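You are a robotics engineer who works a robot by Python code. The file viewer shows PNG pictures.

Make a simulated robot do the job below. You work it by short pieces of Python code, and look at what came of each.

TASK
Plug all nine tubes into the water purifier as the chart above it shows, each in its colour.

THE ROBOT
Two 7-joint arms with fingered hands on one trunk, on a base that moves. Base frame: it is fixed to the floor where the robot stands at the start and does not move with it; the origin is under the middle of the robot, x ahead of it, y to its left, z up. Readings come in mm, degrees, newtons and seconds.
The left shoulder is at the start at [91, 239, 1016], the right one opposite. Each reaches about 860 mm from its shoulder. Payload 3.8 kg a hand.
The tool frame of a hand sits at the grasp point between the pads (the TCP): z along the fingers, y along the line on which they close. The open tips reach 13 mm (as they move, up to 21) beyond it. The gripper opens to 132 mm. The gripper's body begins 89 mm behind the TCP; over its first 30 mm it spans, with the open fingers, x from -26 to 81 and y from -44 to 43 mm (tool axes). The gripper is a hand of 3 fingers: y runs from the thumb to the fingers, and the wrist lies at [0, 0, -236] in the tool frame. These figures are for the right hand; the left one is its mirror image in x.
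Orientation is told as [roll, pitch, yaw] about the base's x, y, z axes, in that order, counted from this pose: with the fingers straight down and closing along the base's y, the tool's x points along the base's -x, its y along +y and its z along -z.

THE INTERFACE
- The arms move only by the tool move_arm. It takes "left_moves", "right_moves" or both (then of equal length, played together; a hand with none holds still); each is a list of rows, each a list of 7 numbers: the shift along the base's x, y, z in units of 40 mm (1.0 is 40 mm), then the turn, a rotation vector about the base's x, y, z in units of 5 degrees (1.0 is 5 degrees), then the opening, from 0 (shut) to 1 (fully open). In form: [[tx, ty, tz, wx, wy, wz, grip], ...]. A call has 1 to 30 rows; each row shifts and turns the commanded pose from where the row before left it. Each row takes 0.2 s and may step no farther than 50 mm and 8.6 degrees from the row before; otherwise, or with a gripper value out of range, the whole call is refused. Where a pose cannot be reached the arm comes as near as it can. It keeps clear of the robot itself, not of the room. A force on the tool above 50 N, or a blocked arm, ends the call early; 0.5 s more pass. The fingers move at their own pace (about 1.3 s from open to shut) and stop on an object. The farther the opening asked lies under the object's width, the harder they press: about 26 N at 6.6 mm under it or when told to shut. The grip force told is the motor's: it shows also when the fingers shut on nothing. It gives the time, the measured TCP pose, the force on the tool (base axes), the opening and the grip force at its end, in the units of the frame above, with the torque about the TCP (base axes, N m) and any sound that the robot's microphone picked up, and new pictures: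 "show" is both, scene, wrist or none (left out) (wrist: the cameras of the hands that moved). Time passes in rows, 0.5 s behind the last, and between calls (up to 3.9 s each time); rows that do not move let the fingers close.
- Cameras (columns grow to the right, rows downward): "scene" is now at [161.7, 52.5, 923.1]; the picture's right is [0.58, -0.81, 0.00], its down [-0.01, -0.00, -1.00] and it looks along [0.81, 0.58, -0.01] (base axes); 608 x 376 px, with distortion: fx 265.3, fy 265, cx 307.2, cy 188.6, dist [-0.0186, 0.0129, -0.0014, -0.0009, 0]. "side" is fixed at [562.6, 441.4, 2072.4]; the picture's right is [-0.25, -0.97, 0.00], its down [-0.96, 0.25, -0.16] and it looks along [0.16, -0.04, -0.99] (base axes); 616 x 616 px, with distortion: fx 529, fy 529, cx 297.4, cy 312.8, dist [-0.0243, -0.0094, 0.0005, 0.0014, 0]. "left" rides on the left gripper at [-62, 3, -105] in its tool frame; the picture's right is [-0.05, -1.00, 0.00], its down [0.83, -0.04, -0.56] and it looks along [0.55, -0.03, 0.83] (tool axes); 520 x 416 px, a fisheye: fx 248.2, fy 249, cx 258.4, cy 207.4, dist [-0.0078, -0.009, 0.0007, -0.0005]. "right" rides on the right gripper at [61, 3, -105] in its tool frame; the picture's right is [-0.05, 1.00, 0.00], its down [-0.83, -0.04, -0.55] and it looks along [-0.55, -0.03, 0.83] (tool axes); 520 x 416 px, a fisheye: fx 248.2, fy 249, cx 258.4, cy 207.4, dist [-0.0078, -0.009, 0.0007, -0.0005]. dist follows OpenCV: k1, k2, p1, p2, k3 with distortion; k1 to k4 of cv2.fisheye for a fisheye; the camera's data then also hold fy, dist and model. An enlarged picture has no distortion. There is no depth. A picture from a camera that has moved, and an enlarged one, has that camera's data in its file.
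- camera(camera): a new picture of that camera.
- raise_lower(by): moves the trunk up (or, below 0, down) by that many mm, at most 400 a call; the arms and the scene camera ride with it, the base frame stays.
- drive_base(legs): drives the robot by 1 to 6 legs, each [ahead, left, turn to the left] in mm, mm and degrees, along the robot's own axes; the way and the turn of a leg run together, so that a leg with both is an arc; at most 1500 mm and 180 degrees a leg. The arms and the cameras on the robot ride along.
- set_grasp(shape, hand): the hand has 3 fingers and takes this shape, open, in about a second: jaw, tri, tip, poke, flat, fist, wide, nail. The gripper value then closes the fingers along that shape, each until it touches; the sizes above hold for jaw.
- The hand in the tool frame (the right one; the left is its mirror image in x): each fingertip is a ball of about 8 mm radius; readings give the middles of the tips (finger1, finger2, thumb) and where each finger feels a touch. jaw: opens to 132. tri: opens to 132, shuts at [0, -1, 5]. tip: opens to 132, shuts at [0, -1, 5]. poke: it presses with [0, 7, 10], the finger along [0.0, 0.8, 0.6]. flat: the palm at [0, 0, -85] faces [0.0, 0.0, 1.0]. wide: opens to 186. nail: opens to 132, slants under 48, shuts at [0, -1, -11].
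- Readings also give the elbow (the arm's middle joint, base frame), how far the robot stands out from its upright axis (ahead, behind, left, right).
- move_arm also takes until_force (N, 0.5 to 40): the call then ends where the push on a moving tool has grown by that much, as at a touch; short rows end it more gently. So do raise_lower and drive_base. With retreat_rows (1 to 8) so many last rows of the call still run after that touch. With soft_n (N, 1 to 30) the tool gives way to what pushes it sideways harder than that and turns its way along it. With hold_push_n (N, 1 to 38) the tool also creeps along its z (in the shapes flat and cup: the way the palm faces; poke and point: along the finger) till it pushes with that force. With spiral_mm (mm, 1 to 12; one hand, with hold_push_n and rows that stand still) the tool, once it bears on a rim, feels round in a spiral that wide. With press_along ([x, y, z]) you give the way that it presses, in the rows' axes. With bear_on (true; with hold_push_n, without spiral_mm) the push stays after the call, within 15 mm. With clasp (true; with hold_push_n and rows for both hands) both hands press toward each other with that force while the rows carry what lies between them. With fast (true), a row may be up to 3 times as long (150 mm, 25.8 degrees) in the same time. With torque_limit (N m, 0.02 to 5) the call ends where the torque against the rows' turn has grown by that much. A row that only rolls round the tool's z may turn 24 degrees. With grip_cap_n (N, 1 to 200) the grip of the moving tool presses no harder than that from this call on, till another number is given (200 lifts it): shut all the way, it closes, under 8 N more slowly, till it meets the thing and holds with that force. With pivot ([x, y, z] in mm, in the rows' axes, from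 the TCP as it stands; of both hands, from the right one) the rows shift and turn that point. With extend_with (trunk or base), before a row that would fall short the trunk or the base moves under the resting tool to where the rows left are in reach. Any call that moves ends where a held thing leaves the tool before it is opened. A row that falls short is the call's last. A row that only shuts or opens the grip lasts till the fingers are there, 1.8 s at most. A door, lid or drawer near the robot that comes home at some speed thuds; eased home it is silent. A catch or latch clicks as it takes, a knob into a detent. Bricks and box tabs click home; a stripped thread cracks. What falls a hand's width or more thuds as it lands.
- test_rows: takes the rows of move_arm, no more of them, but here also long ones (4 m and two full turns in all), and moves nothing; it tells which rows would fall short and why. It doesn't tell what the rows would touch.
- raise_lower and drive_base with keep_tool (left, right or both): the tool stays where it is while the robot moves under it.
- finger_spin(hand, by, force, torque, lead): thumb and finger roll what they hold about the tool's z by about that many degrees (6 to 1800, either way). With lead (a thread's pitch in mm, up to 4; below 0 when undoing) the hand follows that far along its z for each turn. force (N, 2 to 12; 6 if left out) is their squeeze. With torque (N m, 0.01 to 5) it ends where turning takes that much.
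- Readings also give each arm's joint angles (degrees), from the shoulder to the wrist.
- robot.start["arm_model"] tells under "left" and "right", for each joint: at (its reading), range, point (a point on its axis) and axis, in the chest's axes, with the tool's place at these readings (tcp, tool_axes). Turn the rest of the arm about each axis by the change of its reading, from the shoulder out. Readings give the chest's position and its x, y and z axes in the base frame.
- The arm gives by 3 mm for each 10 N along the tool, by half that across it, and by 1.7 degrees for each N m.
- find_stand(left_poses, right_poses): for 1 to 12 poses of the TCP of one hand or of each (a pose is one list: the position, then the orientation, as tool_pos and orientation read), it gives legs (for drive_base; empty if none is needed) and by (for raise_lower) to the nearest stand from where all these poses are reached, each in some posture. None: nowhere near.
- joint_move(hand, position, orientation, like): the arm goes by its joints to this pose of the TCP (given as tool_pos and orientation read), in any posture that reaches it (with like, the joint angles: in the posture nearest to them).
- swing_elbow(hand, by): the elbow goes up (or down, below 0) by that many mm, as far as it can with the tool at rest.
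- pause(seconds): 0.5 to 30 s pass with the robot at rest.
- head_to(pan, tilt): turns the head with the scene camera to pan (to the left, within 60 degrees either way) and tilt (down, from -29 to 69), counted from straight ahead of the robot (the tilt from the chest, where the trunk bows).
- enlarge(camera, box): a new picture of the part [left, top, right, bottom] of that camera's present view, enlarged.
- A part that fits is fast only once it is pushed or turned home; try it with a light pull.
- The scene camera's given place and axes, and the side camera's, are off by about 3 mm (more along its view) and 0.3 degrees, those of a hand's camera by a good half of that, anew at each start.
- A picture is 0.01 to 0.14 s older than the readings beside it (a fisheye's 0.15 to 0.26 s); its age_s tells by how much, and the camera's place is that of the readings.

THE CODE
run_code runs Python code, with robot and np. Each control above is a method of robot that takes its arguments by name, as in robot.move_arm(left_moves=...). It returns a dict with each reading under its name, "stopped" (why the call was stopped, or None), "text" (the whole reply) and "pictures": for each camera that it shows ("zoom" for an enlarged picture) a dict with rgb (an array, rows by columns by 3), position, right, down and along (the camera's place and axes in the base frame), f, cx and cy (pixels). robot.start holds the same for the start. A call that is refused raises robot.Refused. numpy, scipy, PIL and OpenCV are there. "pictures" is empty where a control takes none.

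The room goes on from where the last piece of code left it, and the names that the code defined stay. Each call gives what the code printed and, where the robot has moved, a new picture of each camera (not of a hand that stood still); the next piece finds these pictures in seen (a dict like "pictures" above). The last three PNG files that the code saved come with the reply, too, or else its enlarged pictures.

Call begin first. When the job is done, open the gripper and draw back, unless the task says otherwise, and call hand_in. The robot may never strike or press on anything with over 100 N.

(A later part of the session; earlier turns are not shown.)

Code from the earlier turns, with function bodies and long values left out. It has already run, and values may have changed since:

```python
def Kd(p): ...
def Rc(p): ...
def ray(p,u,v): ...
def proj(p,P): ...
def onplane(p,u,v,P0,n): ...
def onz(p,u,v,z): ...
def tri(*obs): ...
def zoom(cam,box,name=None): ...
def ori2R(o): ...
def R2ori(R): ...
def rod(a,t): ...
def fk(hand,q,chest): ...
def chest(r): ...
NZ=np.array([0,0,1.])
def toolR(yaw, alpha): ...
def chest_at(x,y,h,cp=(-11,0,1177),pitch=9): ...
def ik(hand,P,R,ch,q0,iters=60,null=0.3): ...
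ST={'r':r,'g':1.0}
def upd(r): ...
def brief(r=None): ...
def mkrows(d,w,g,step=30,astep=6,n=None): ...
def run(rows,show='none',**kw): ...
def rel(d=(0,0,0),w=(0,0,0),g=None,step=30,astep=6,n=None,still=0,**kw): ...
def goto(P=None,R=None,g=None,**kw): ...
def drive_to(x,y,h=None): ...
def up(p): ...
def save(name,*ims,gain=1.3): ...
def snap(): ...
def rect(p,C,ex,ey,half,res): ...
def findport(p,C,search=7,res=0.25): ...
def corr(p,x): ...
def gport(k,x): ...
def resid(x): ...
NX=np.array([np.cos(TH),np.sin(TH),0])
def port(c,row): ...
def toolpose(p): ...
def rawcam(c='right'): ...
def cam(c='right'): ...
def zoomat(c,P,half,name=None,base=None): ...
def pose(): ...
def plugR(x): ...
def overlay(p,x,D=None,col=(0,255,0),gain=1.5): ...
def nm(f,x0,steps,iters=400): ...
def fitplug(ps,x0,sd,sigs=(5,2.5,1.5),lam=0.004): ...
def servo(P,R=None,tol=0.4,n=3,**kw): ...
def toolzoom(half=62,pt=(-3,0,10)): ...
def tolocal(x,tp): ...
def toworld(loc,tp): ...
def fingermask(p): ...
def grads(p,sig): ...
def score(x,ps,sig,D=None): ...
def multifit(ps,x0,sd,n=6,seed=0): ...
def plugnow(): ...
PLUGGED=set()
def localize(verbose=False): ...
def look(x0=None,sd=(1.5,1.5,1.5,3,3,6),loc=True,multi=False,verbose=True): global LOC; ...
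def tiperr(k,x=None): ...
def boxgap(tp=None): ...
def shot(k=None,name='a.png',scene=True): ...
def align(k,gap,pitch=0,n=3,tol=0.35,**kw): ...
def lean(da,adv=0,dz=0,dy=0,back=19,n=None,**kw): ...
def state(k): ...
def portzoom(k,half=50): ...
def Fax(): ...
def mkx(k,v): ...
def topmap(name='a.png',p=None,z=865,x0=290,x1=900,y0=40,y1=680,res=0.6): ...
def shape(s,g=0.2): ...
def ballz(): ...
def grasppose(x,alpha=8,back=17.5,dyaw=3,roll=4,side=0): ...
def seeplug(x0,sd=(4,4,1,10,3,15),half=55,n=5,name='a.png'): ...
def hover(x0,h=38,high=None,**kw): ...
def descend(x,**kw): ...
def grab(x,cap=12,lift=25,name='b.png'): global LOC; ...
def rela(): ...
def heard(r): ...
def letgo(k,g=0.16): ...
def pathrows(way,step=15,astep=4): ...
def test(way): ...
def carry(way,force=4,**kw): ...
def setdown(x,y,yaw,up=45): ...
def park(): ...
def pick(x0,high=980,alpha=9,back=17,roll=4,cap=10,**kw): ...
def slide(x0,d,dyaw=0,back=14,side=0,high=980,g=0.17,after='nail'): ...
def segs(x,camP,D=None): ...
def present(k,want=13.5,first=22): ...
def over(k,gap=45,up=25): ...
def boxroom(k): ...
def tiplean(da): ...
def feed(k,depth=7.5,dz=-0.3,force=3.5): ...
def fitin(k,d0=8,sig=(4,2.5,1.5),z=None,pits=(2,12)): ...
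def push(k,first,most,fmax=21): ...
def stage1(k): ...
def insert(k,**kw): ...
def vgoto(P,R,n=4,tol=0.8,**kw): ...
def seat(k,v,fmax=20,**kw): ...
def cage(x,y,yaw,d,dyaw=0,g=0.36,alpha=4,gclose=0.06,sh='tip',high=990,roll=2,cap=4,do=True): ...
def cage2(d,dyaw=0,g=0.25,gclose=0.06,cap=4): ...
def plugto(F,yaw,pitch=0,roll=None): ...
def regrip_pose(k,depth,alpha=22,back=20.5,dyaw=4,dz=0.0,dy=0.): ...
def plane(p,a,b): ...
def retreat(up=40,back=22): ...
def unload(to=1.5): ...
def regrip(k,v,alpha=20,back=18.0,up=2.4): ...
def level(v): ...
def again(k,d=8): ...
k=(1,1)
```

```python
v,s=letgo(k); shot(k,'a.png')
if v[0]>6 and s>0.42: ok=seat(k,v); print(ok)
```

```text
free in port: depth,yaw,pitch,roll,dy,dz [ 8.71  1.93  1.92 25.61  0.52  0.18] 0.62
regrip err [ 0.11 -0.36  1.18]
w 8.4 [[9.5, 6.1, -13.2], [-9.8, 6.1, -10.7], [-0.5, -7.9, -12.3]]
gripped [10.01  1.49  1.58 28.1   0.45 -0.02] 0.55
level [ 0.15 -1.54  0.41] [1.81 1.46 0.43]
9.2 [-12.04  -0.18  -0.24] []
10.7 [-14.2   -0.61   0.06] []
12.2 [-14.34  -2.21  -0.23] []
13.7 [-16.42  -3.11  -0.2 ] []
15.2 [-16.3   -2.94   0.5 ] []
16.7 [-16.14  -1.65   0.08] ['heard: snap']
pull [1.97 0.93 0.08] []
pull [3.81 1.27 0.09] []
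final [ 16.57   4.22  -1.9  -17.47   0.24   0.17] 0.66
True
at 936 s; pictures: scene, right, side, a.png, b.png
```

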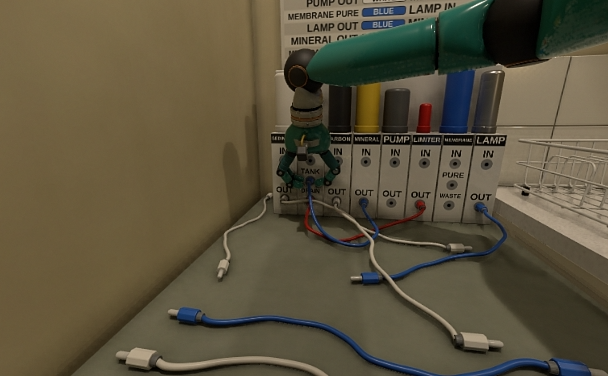

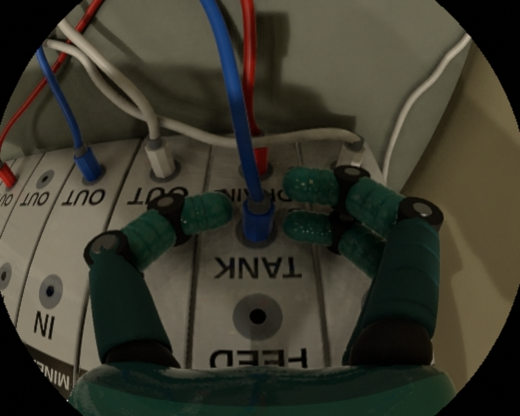

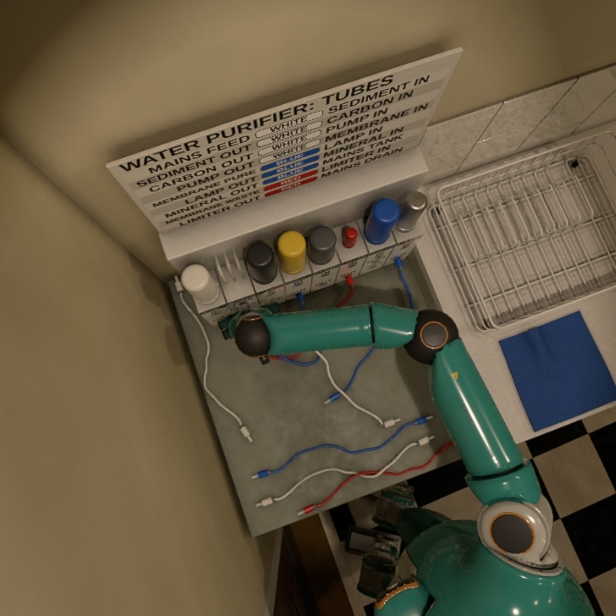

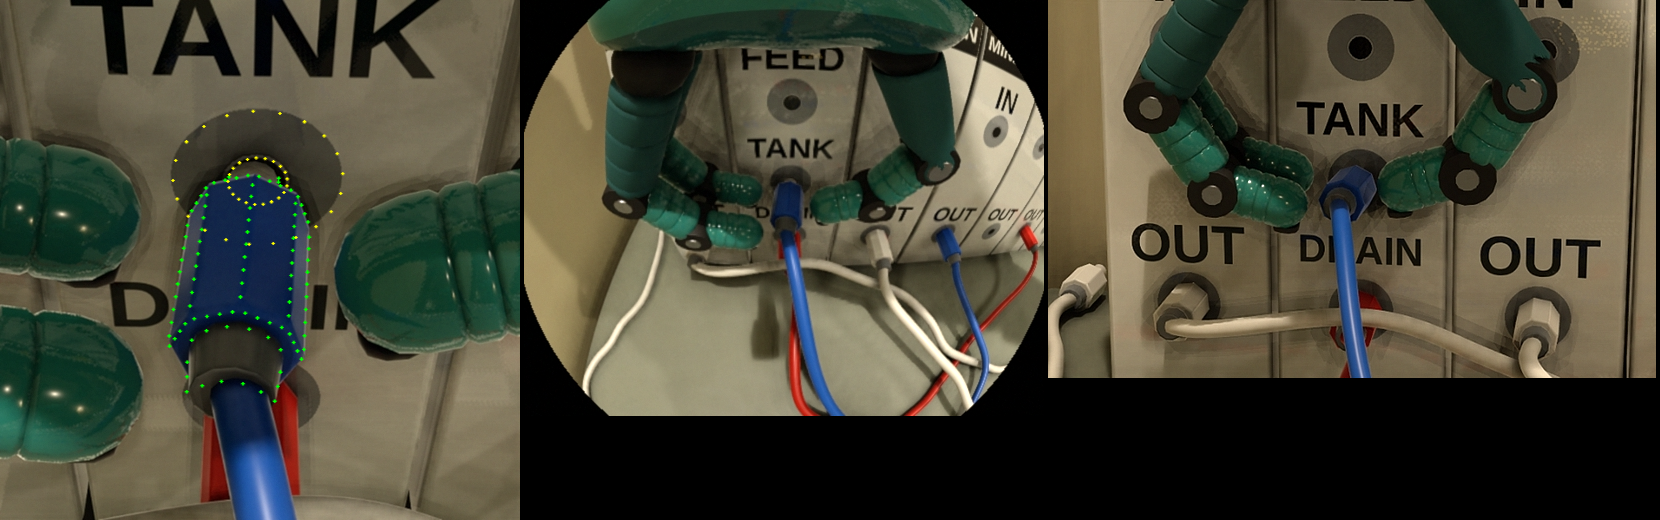

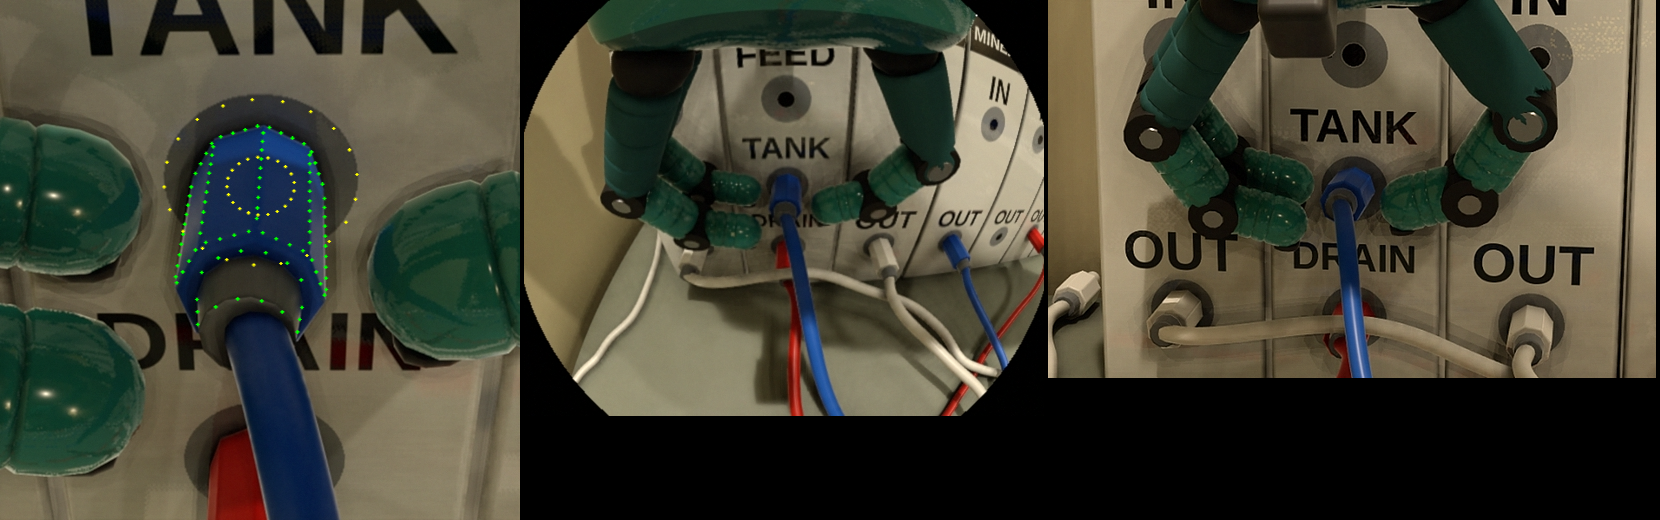

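```python
retreat(); park(); topmap('c.png'); print(PLUGGED)
```

```text
{(0, 0), (1, 1), (7, 0), (2, 0), (3, 0), (5, 0), (1, 0)}
at 942 s; pictures: scene, right, side, c.png
```

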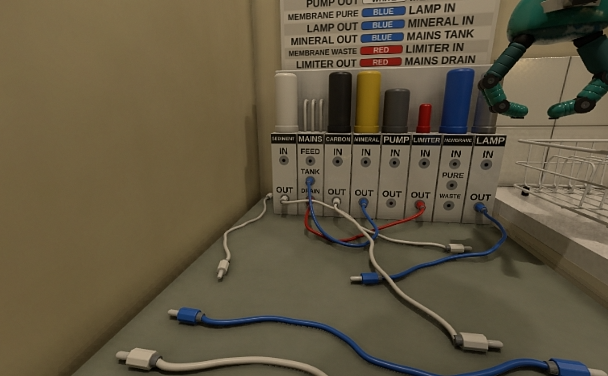

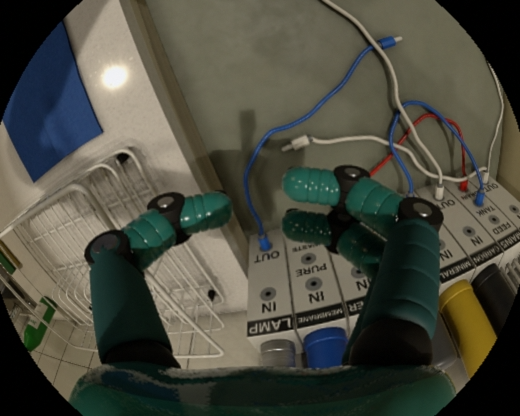

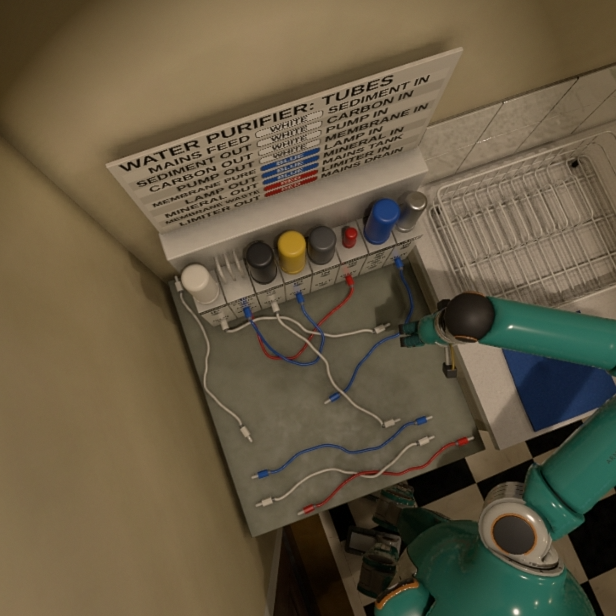

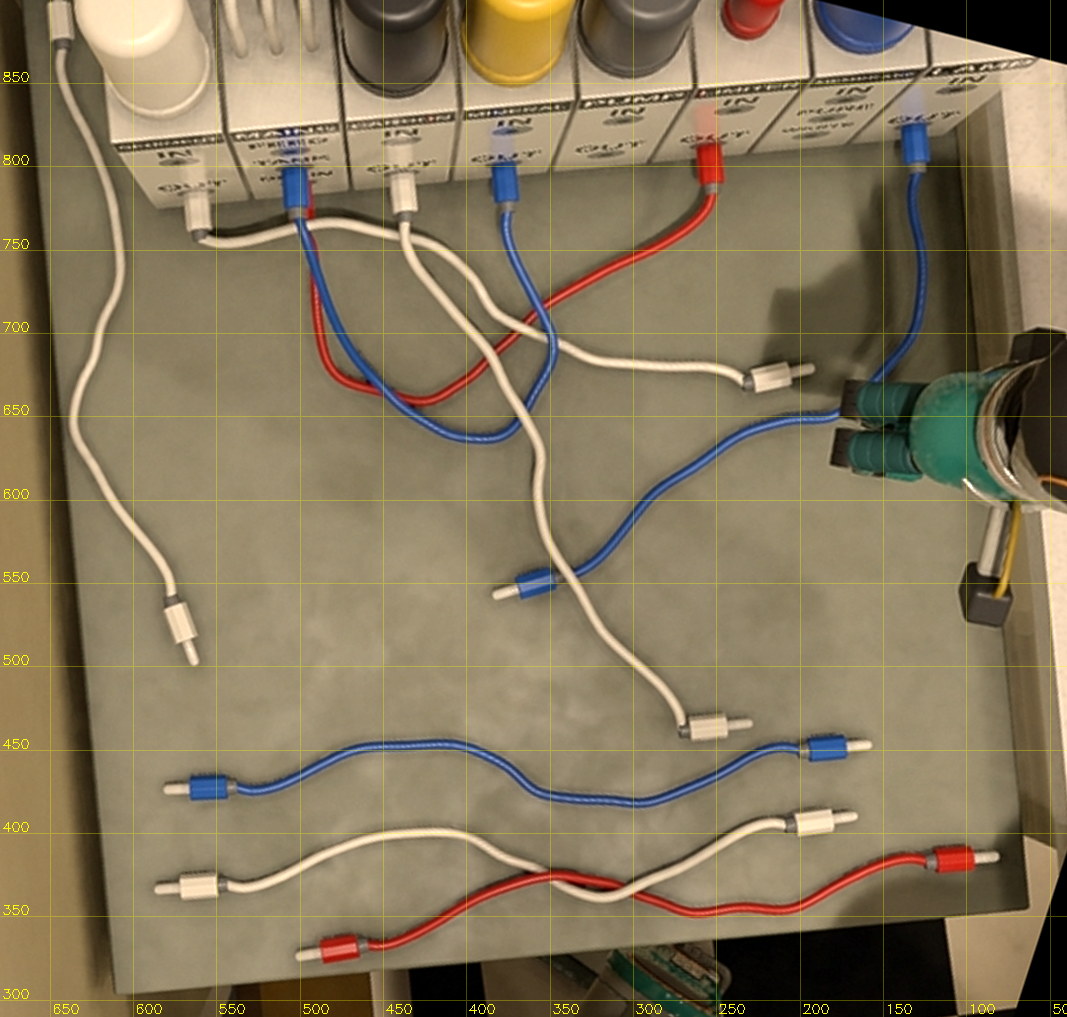

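```python
z=zoomat('side',[700,400,865],50); save('b.png',z['rgb'])
x=slide([678,207,865,-80,0,0],[26,2],dyaw=-4,back=14); print(x); brief()
```

```text
seen [675.97 205.68 864.74 -76.88  -0.82   3.36] [np.float64(0.65), np.float64(0.65), np.float64(0.65), np.float64(0.65), np.float64(0.64)]
seen [679.55 205.73 864.64 -76.49  -0.9   -2.38] [np.float64(0.65), np.float64(0.26)]
STOPPED stopped in row 5 (right hand): the force on the tool changed by as much as was asked; the commanded pose now lies on the row's line, as far along as the tool got
down: off [ 0.82 -2.71  2.82] None
7.6
[703.21 207.7  865.   -80.34   0.    -2.71]
t 963.2 pos [700.9, 219.6, 920.1] ori [1.9, -2.3, -77.5] F [-0.04, 0.06, -0.08] w 25.3 gf 0.0 q [ 57. 116. -75. 109. 102. -62.  55.] elb [ 561.   -2. 1295.] stop None
at 963 s; pictures: scene, right, side, b.png, a.png
```

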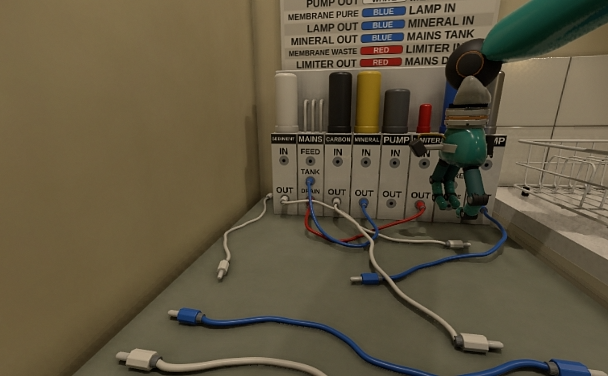

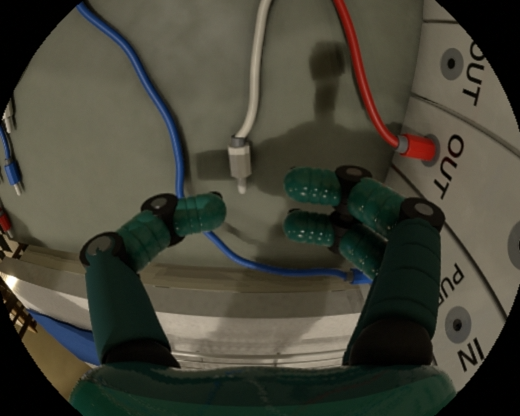

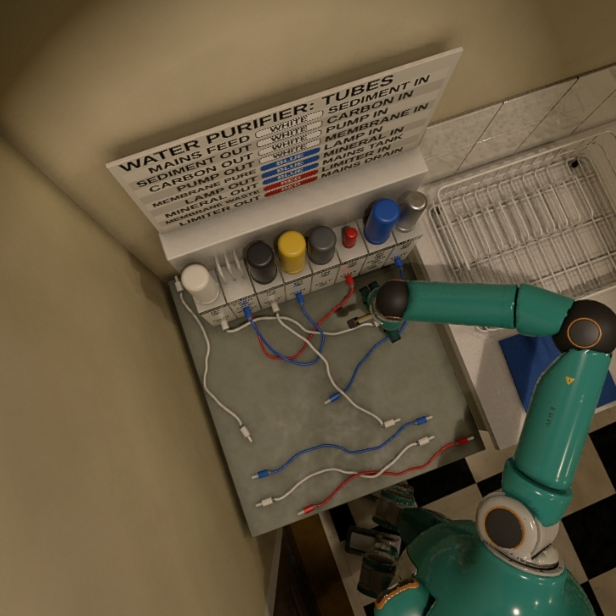

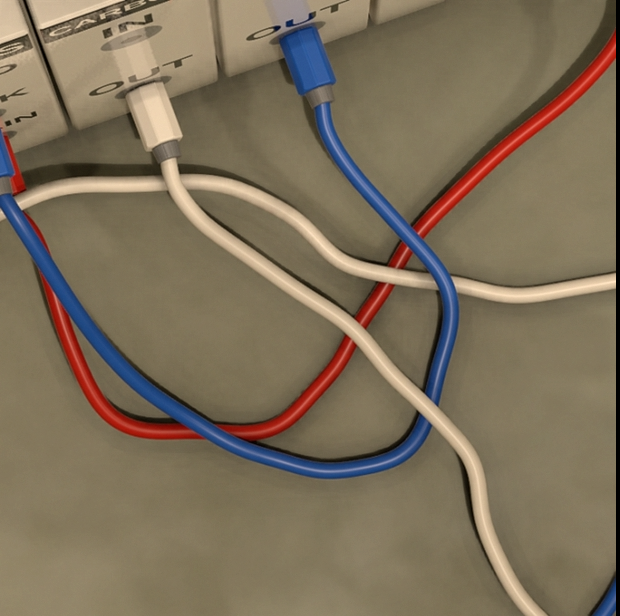

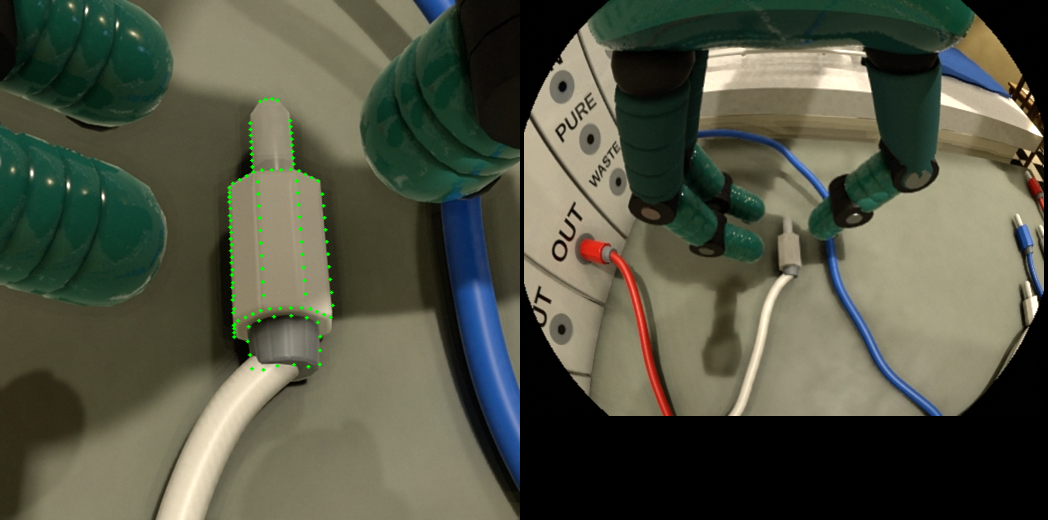

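```python
x=hover([694,207,865,-80,0,0],high=None,alpha=10,back=17.5,roll=4); print(port(5,0)-NX*29)
```

```text
seen [692.68 203.07 864.81 -77.59  -1.21  -4.5 ] [np.float64(0.65), np.float64(0.63), np.float64(0.63), np.float64(0.61), np.float64(0.6)]
[778.72 255.76 898.76]
at 965 s; pictures: scene, right, side, a.png
```

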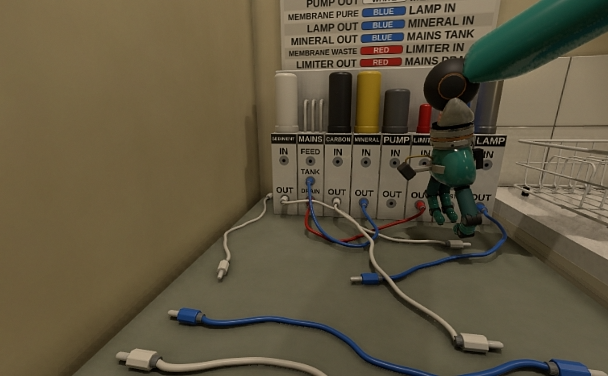

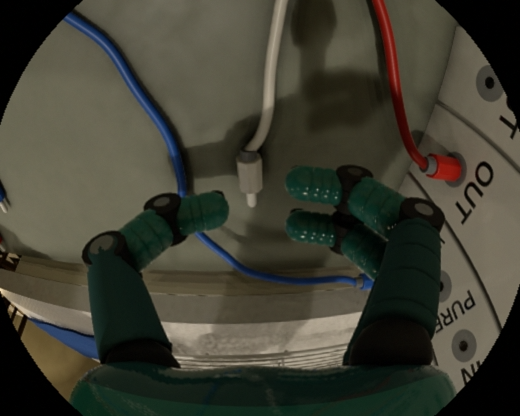

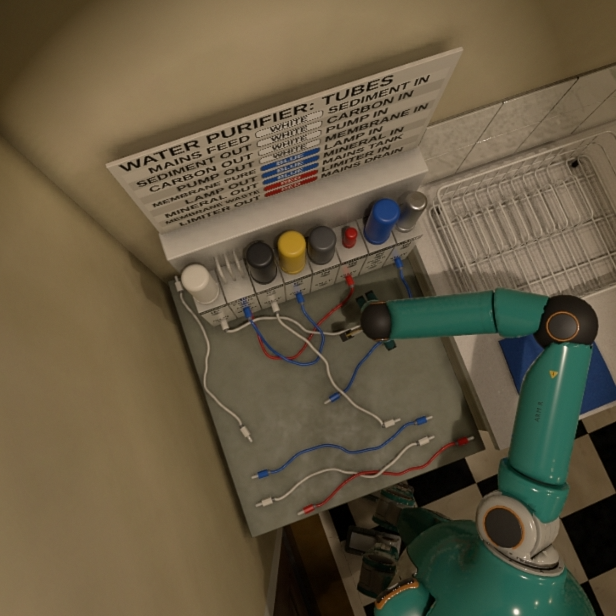

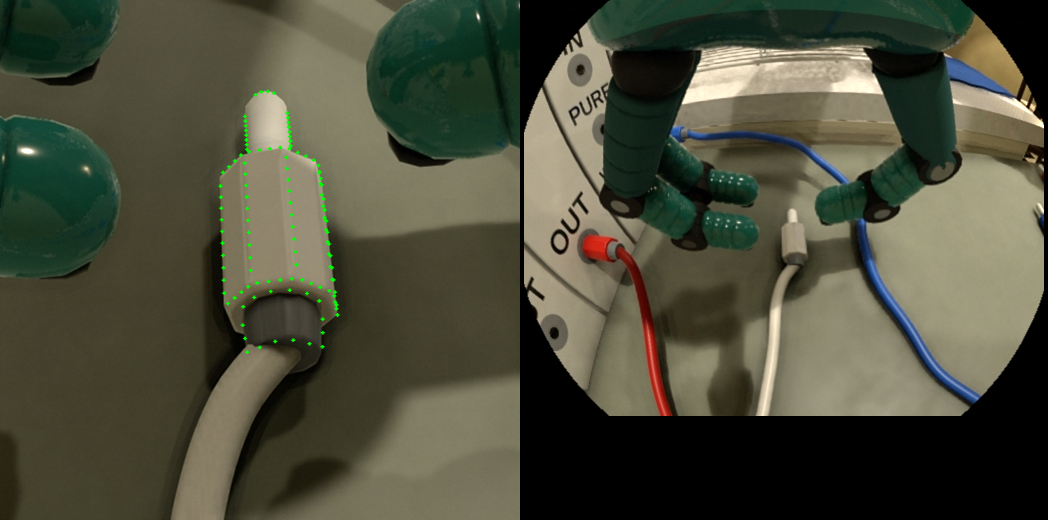

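```python
x=descend(x,alpha=10,back=17.5,roll=3); grab(x,cap=10,lift=22); brief()
```

```text
seen [695.06 203.38 864.57 -77.14  -1.66  -8.96] [np.float64(0.63), np.float64(0.63)]
STOPPED stopped in row 5 (right hand): the force on the tool changed by as much as was asked; the commanded pose now lies on the row's line, as far along as the tool got
down: off [-2.05  2.33  1.09] None
w 8.2 gf 10.9 [[11.8, 6.0, -9.8], [-12.2, 13.0, -11.1], [0.1, -20.0, -10.6]] [[13.2, 0.0, -4.2], [-13.4, 7.0, -5.4], [1.2, -12.8, -10.4]]
plug [696.18 202.14 865.44 -65.07  -0.75 -27.17] score 0.6 loc [-18.87  -0.24  -1.48] rel alpha 11.4 rel yaw 9.2
w 5.6 [[10.0, 0.7, -10.0], [-14.5, 6.0, -5.4], [0.7, -10.1, -10.5]] None
plug [696.61 201.98 885.69 -68.07   0.45 -29.5 ] score 0.58 loc [-18.65  -0.58  -1.87] rel alpha 10.1 rel yaw 6.2
t 971.2 pos [692.0, 221.2, 882.6] ori [3.5, -10.4, -74.8] F [-0.5, 0.1, -0.4] w 5.6 gf 6.7 q [ 54. 109. -74. 112.  90. -65.  65.] elb [ 579.   22. 1271.] stop None
   > right_touch: [[10.0, 0.7, -10.0], [-14.5, 6.0, -5.4], [0.7, -10.1, -10.5]]
at 971 s; pictures: scene, right, side, b.png
```

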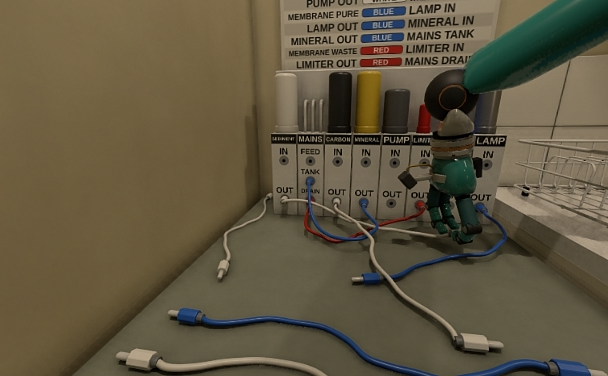

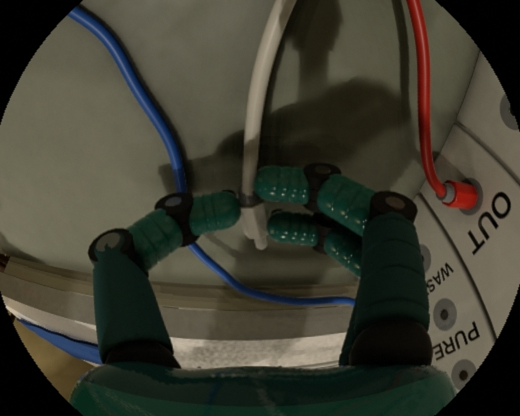

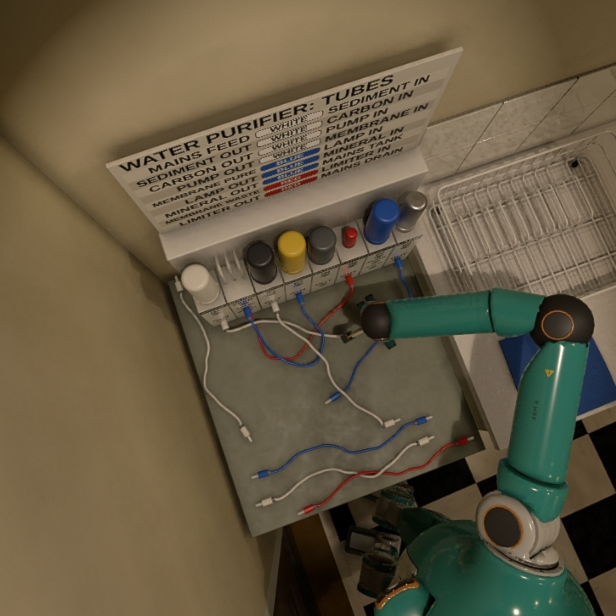

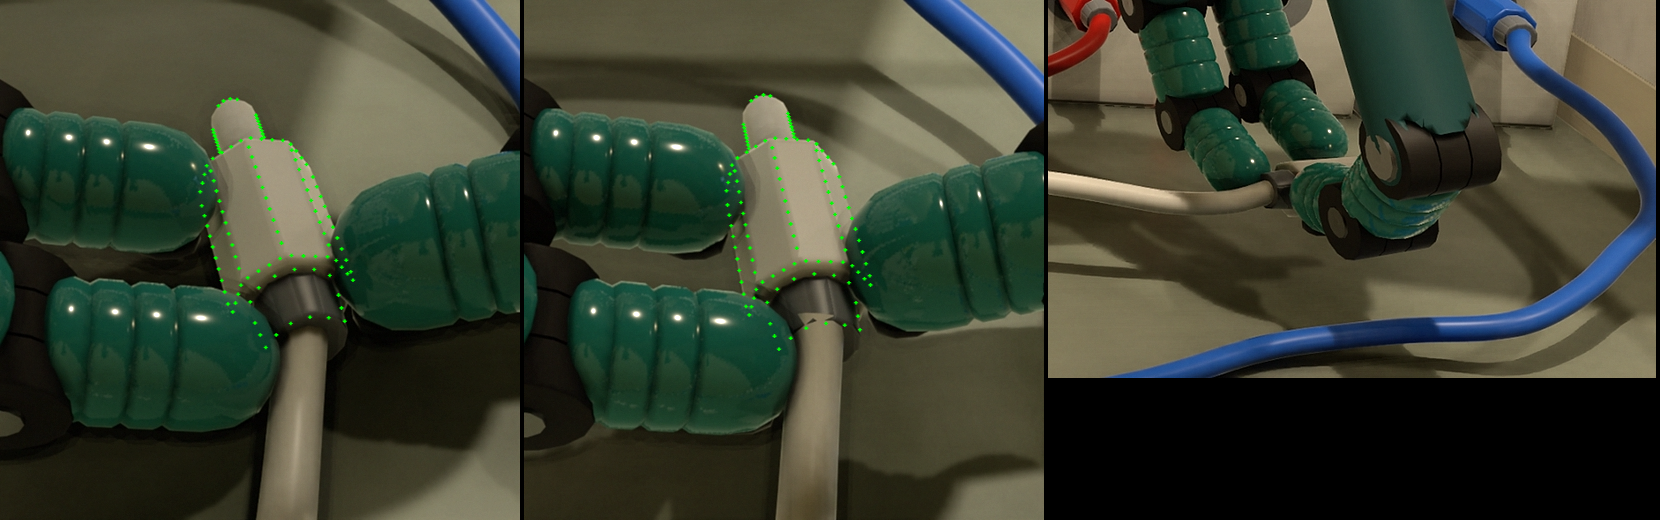

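```python
rel([15,2,-8],[0,0,-6],n=4); r=rel([0,0,-20],n=10,until_force=2); x0=plugnow(); print(x0)
rel(g=0.19,still=1); rel([0,0,38],step=15,still=1)
x0=np.array(x0); x0[2]=865; x0[4]=0; x0[5]=0
x=seeplug(x0,sd=(6,6,1.5,12,4,20),n=6)
```

```text
STOPPED stopped in row 9 (right hand): the force on the tool changed by as much as was asked; the commanded pose now lies on the row's line, as far along as the tool got
[709.3  203.67 865.68 -73.9    0.45 -29.5 ]
seen [703.16 200.35 866.19 -85.4    1.12 -10.71] [np.float64(0.28), np.float64(0.25), np.float64(0.25), np.float64(0.25), np.float64(0.24), np.float64(0.21)]
at 977 s; pictures: scene, right, side, a.png
```

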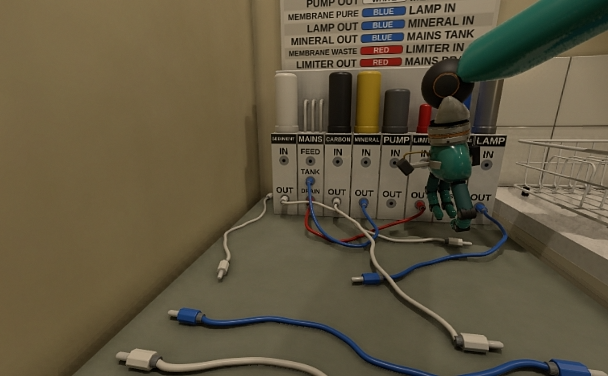

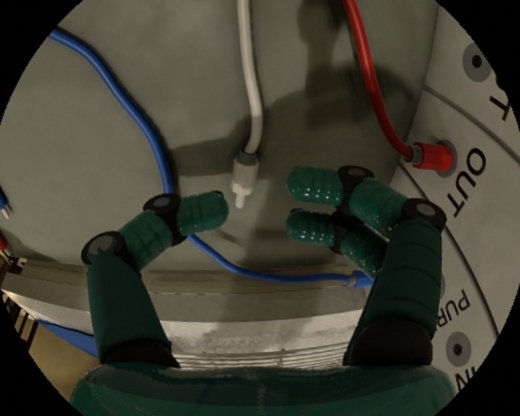

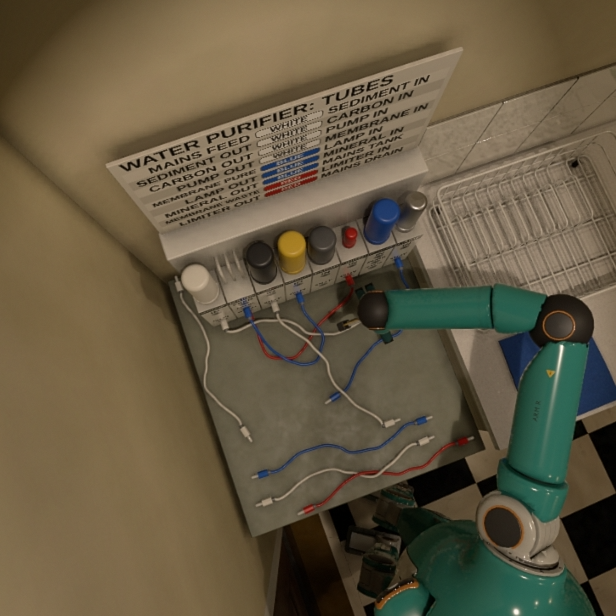

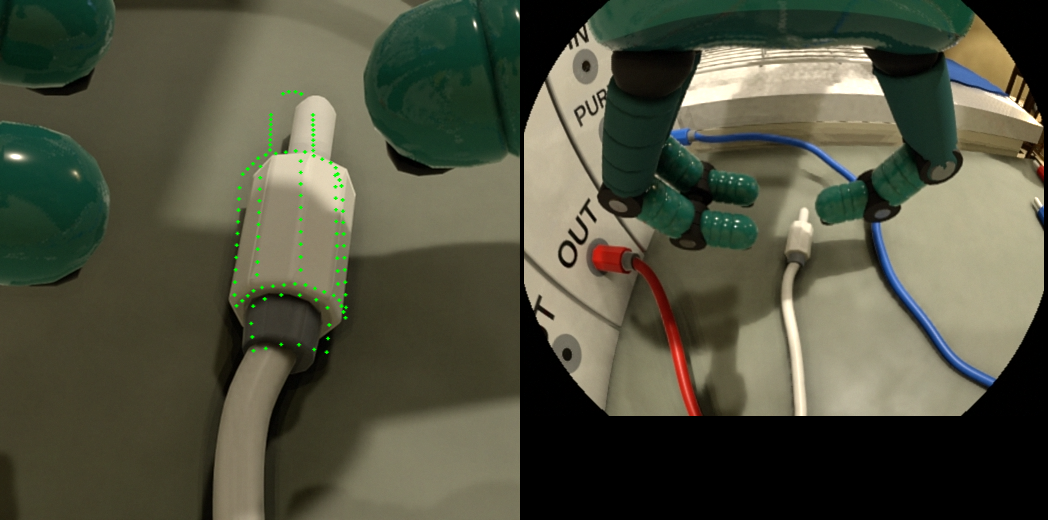

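```python
x=seeplug([700.5,201,865,-92,0,0],sd=(3,3,1,5,3,20),n=6)
if score(x,[ST['z']],1.5)>0.5:
    xp=pick(x,high=None,alpha=10,back=17.5,roll=4); brief()
```

```text
seen [701.31 199.75 865.11 -92.55  -0.33  28.21] [np.float64(0.63), np.float64(0.63), np.float64(0.63), np.float64(0.63), np.float64(0.63), np.float64(0.57)]
seen [701.97 199.38 864.93 -92.54  -0.36  28.04] [np.float64(0.63), np.float64(0.63), np.float64(0.63), np.float64(0.63), np.float64(0.62)]
seen [700.   202.1  864.05 -92.1   -0.98  28.31] [np.float64(0.58), np.float64(0.57)]
STOPPED stopped in row 7 (right hand): the force on the tool changed by as much as was asked; the commanded pose now lies on the row's line, as far along as the tool got
down: off [-0.62  0.37  0.23] None
w 7.7 gf 10.3 [[12.2, 7.0, -10.9], [-11.7, 11.7, -11.4], [0.3, -16.2, -11.4]] [[12.9, 0.5, -6.9], [-11.4, 5.7, -8.7], [0.4, -10.1, -9.8]]
plug [701.91 199.52 865.38 -79.89   1.23  37.26] score 0.57 loc [-19.92   0.5   -2.43] rel alpha 9.3 rel yaw 9.4
w 6.8 [[9.8, 1.3, -10.3], [-12.5, 6.0, -7.7], [0.0, -9.6, -10.2]] None
plug [701.17 196.5  890.53 -82.77   1.94  36.01] score 0.55 loc [-19.53   0.18  -3.14] rel alpha 8.5 rel yaw 6.5
t 985.4 pos [702.0, 215.4, 882.4] ori [4.0, -10.1, -90.0] F [-0.8, 0.2, -0.5] w 6.8 gf 6.7 q [ 53. 108. -72. 108.  93. -67.  75.] elb [ 581.   22. 1264.] stop None
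   > right_touch: [[9.8, 1.3, -10.3], [-12.5, 6.0, -7.7], [0.0, -9.6, -10.2]]
at 985 s; pictures: scene, right, side, a.png, b.png
```

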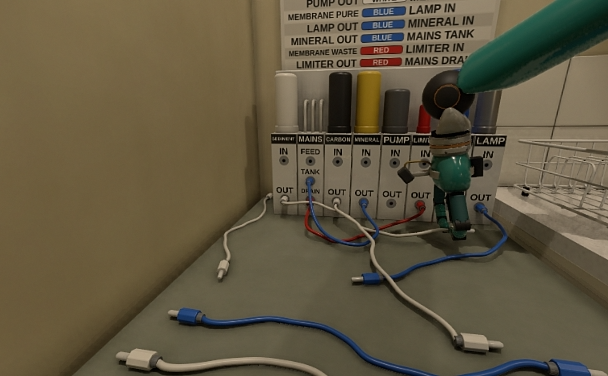

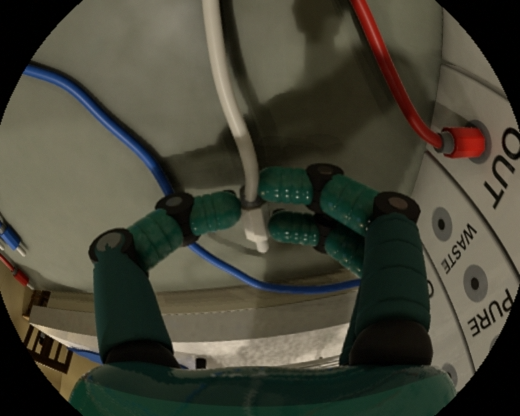

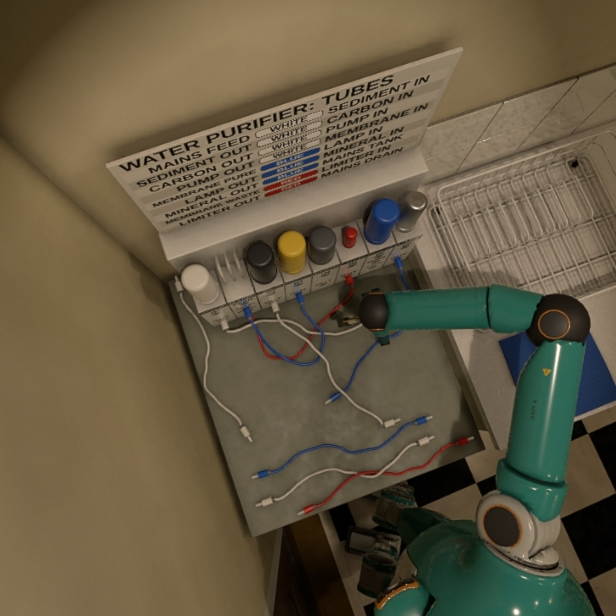

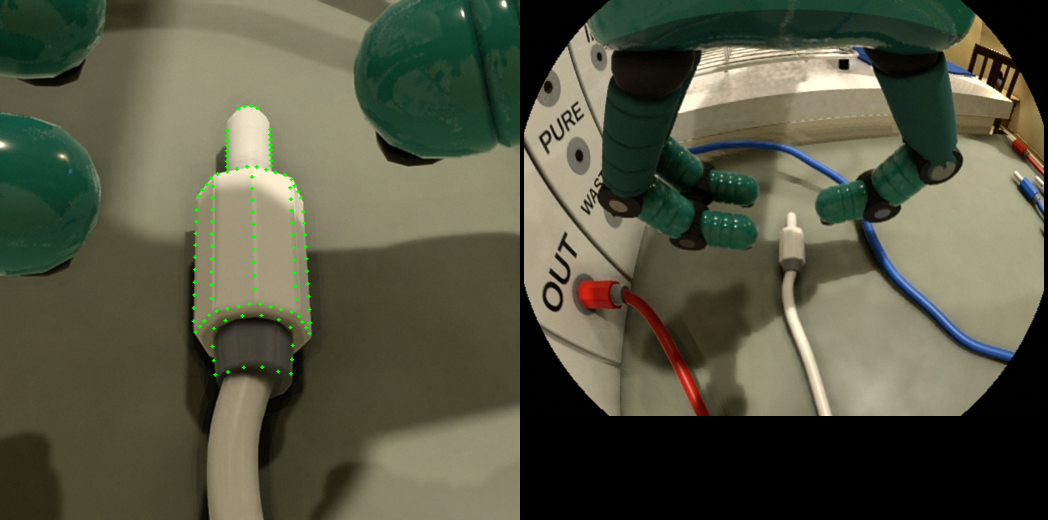

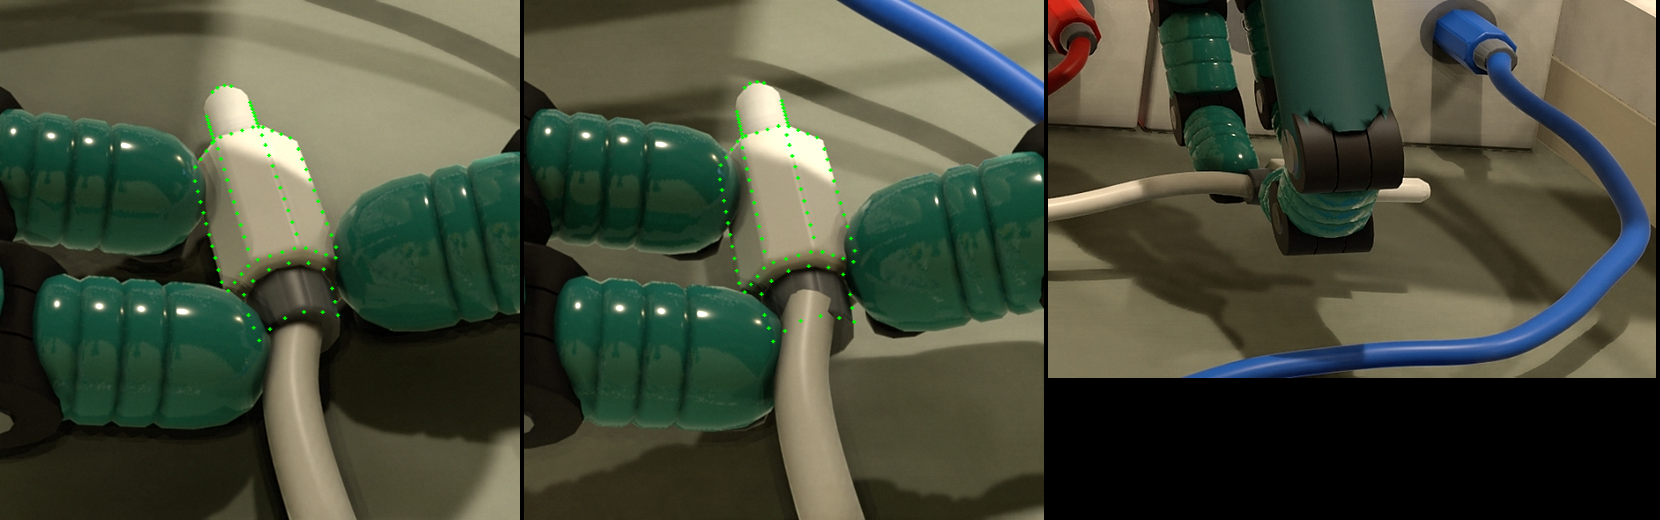

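```python
carry([[645,230,893,-92],[575,295,896,-98],[535,345,905,-92]],step=12)
look(loc=False); save('b.png',overlay(ST['z'],ST['x'],gain=1.6)[::-1,::-1],zoomat('scene',[640,420,890],130)['rgb']*1.3,gain=1); brief()
```

```text
carried to [533.87 349.22 903.6  -92.06   0.39  33.38] w 6.7 q [ 66.  86. -67. 120.  90. -84. 119.] None
plug [533.79 349.47 904.53 -93.16   1.65  34.72] score 0.51 loc [-19.36  -0.01  -4.03] rel alpha 7.2 rel yaw 5.5
t 994.7 pos [538.2, 365.6, 898.5] ori [1.2, -8.8, -98.8] F [0.3, 0.4, -0.4] w 6.7 gf 6.8 q [ 66.  86. -67. 120.  90. -84. 119.] elb [ 616.  122. 1202.] stop None
   > right_touch: [[8.3, 0.9, -9.7], [-11.4, 6.2, -9.8], [1.8, -9.9, -10.6]]
at 996 s; pictures: scene, right, side, b.png
```

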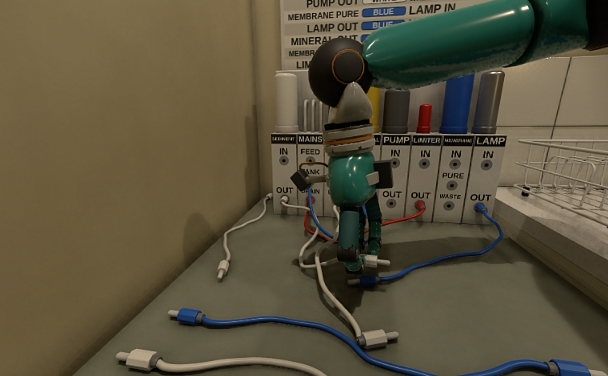

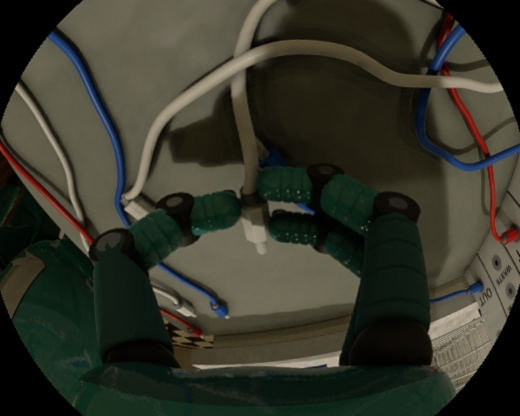

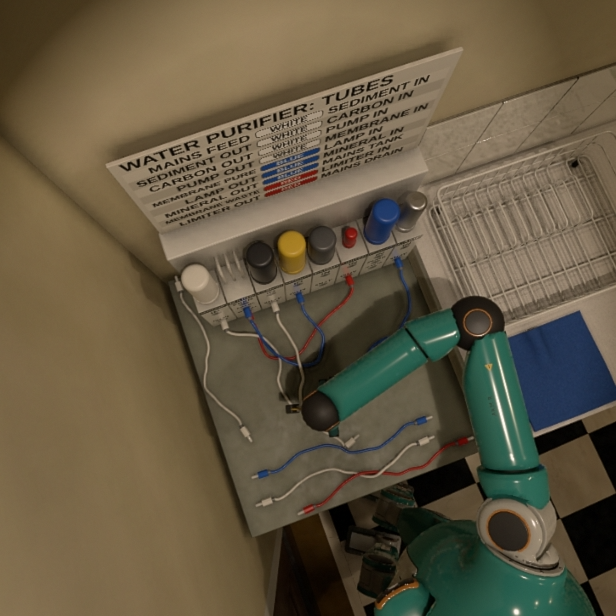

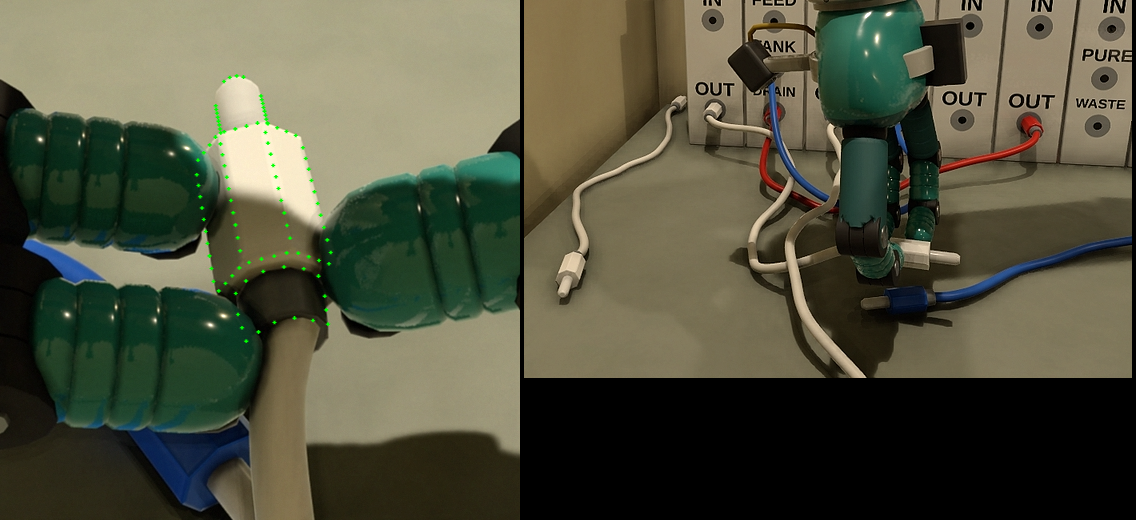

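```python
k=(2,2)
carry([[565,375,950,-60],[610,400,995,-25],[670,425,1008,0],over(k,gap=45,up=15)],step=12)
present(k,want=10)
```

```text
carried to [ 746.51  431.41 1003.91    5.43   -0.28   34.16] w 6.7 q [ 74.  84. -60.  85.  90. -89. -11.] None
tip [-22.23   0.57   0.49] yaw,pitch [5.98 5.1 ] box 26.2 F [0.4, 0.3, 0.5]
tip [-3.73  0.11 -0.2 ] yaw,pitch [6.   3.46] box 7.4 F [-0.5, 0.1, -0.2]
rel 6.4 [-19.35   0.04  -4.36] 6.7 score 0.6
at 1009 s; pictures: scene, right, side, a.png
```

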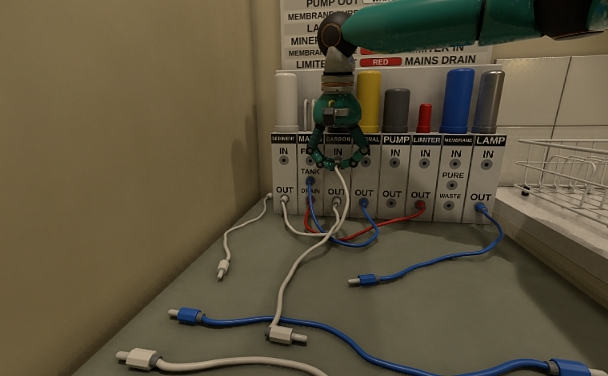

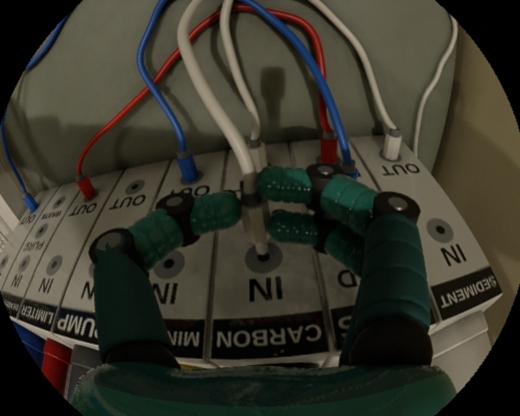

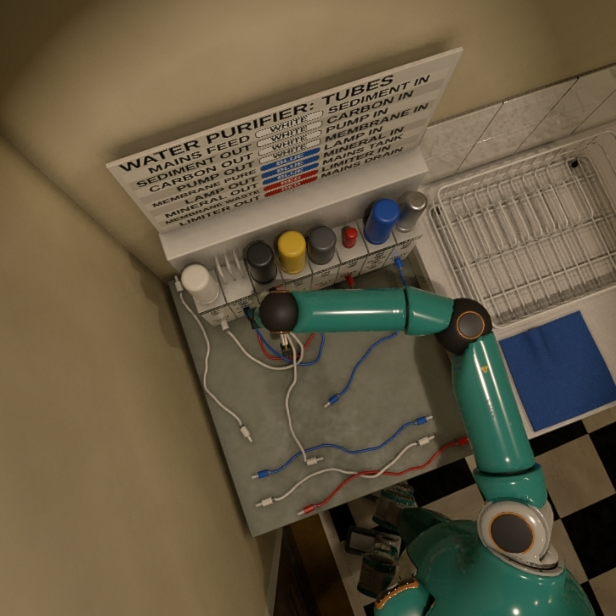

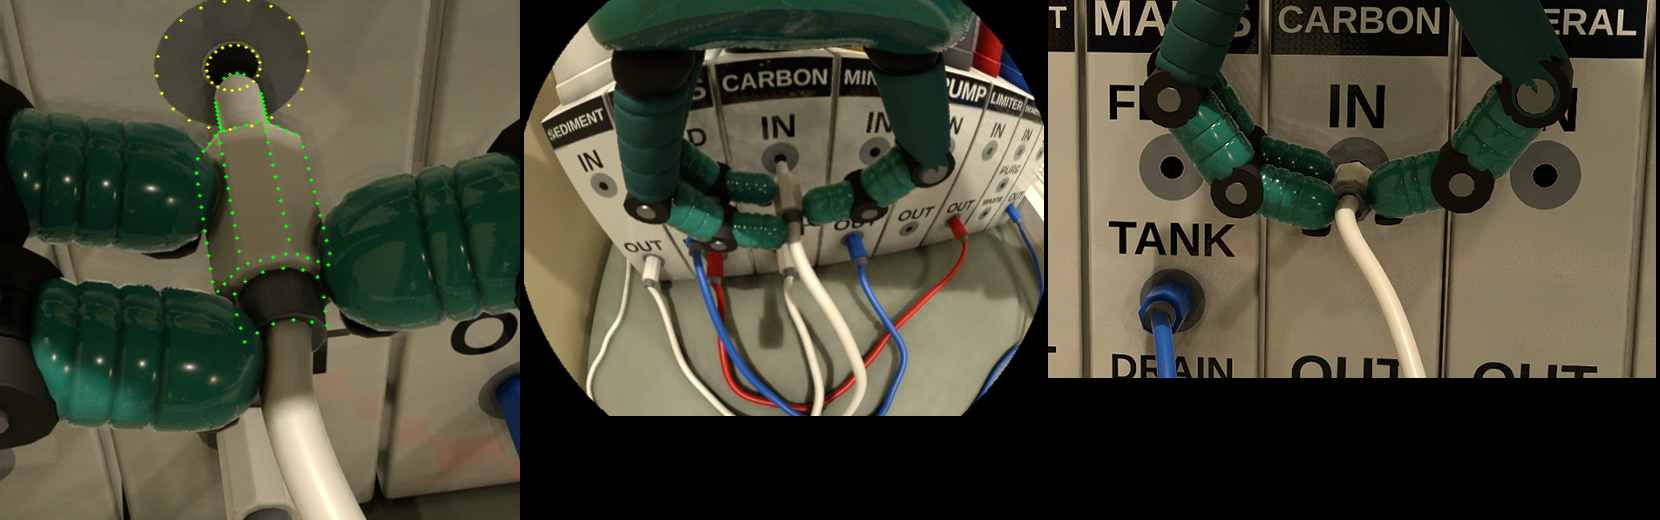

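```python
r=feed(k,depth=10,force=4); shot(k); print(r.get('right_touch'))
```

```text
STOPPED stopped in row 13 (right hand): the force on the tool changed by as much as was asked; the commanded pose now lies on the row's line, as far along as the tool got
tip [7.24 0.33 0.81] yaw,pitch [5.16 5.68] box -3.4 rel a 4.3 loc [-19.37  -0.32  -4.1 ] F [-0.12 -1.19 -0.7 ] w 6.2 gf 10.1 []
[[8.7, 2.1, -8.7], [-13.1, 5.7, -6.7], [1.2, -8.4, -9.4]]
at 1012 s; pictures: scene, right, side, a.png
```

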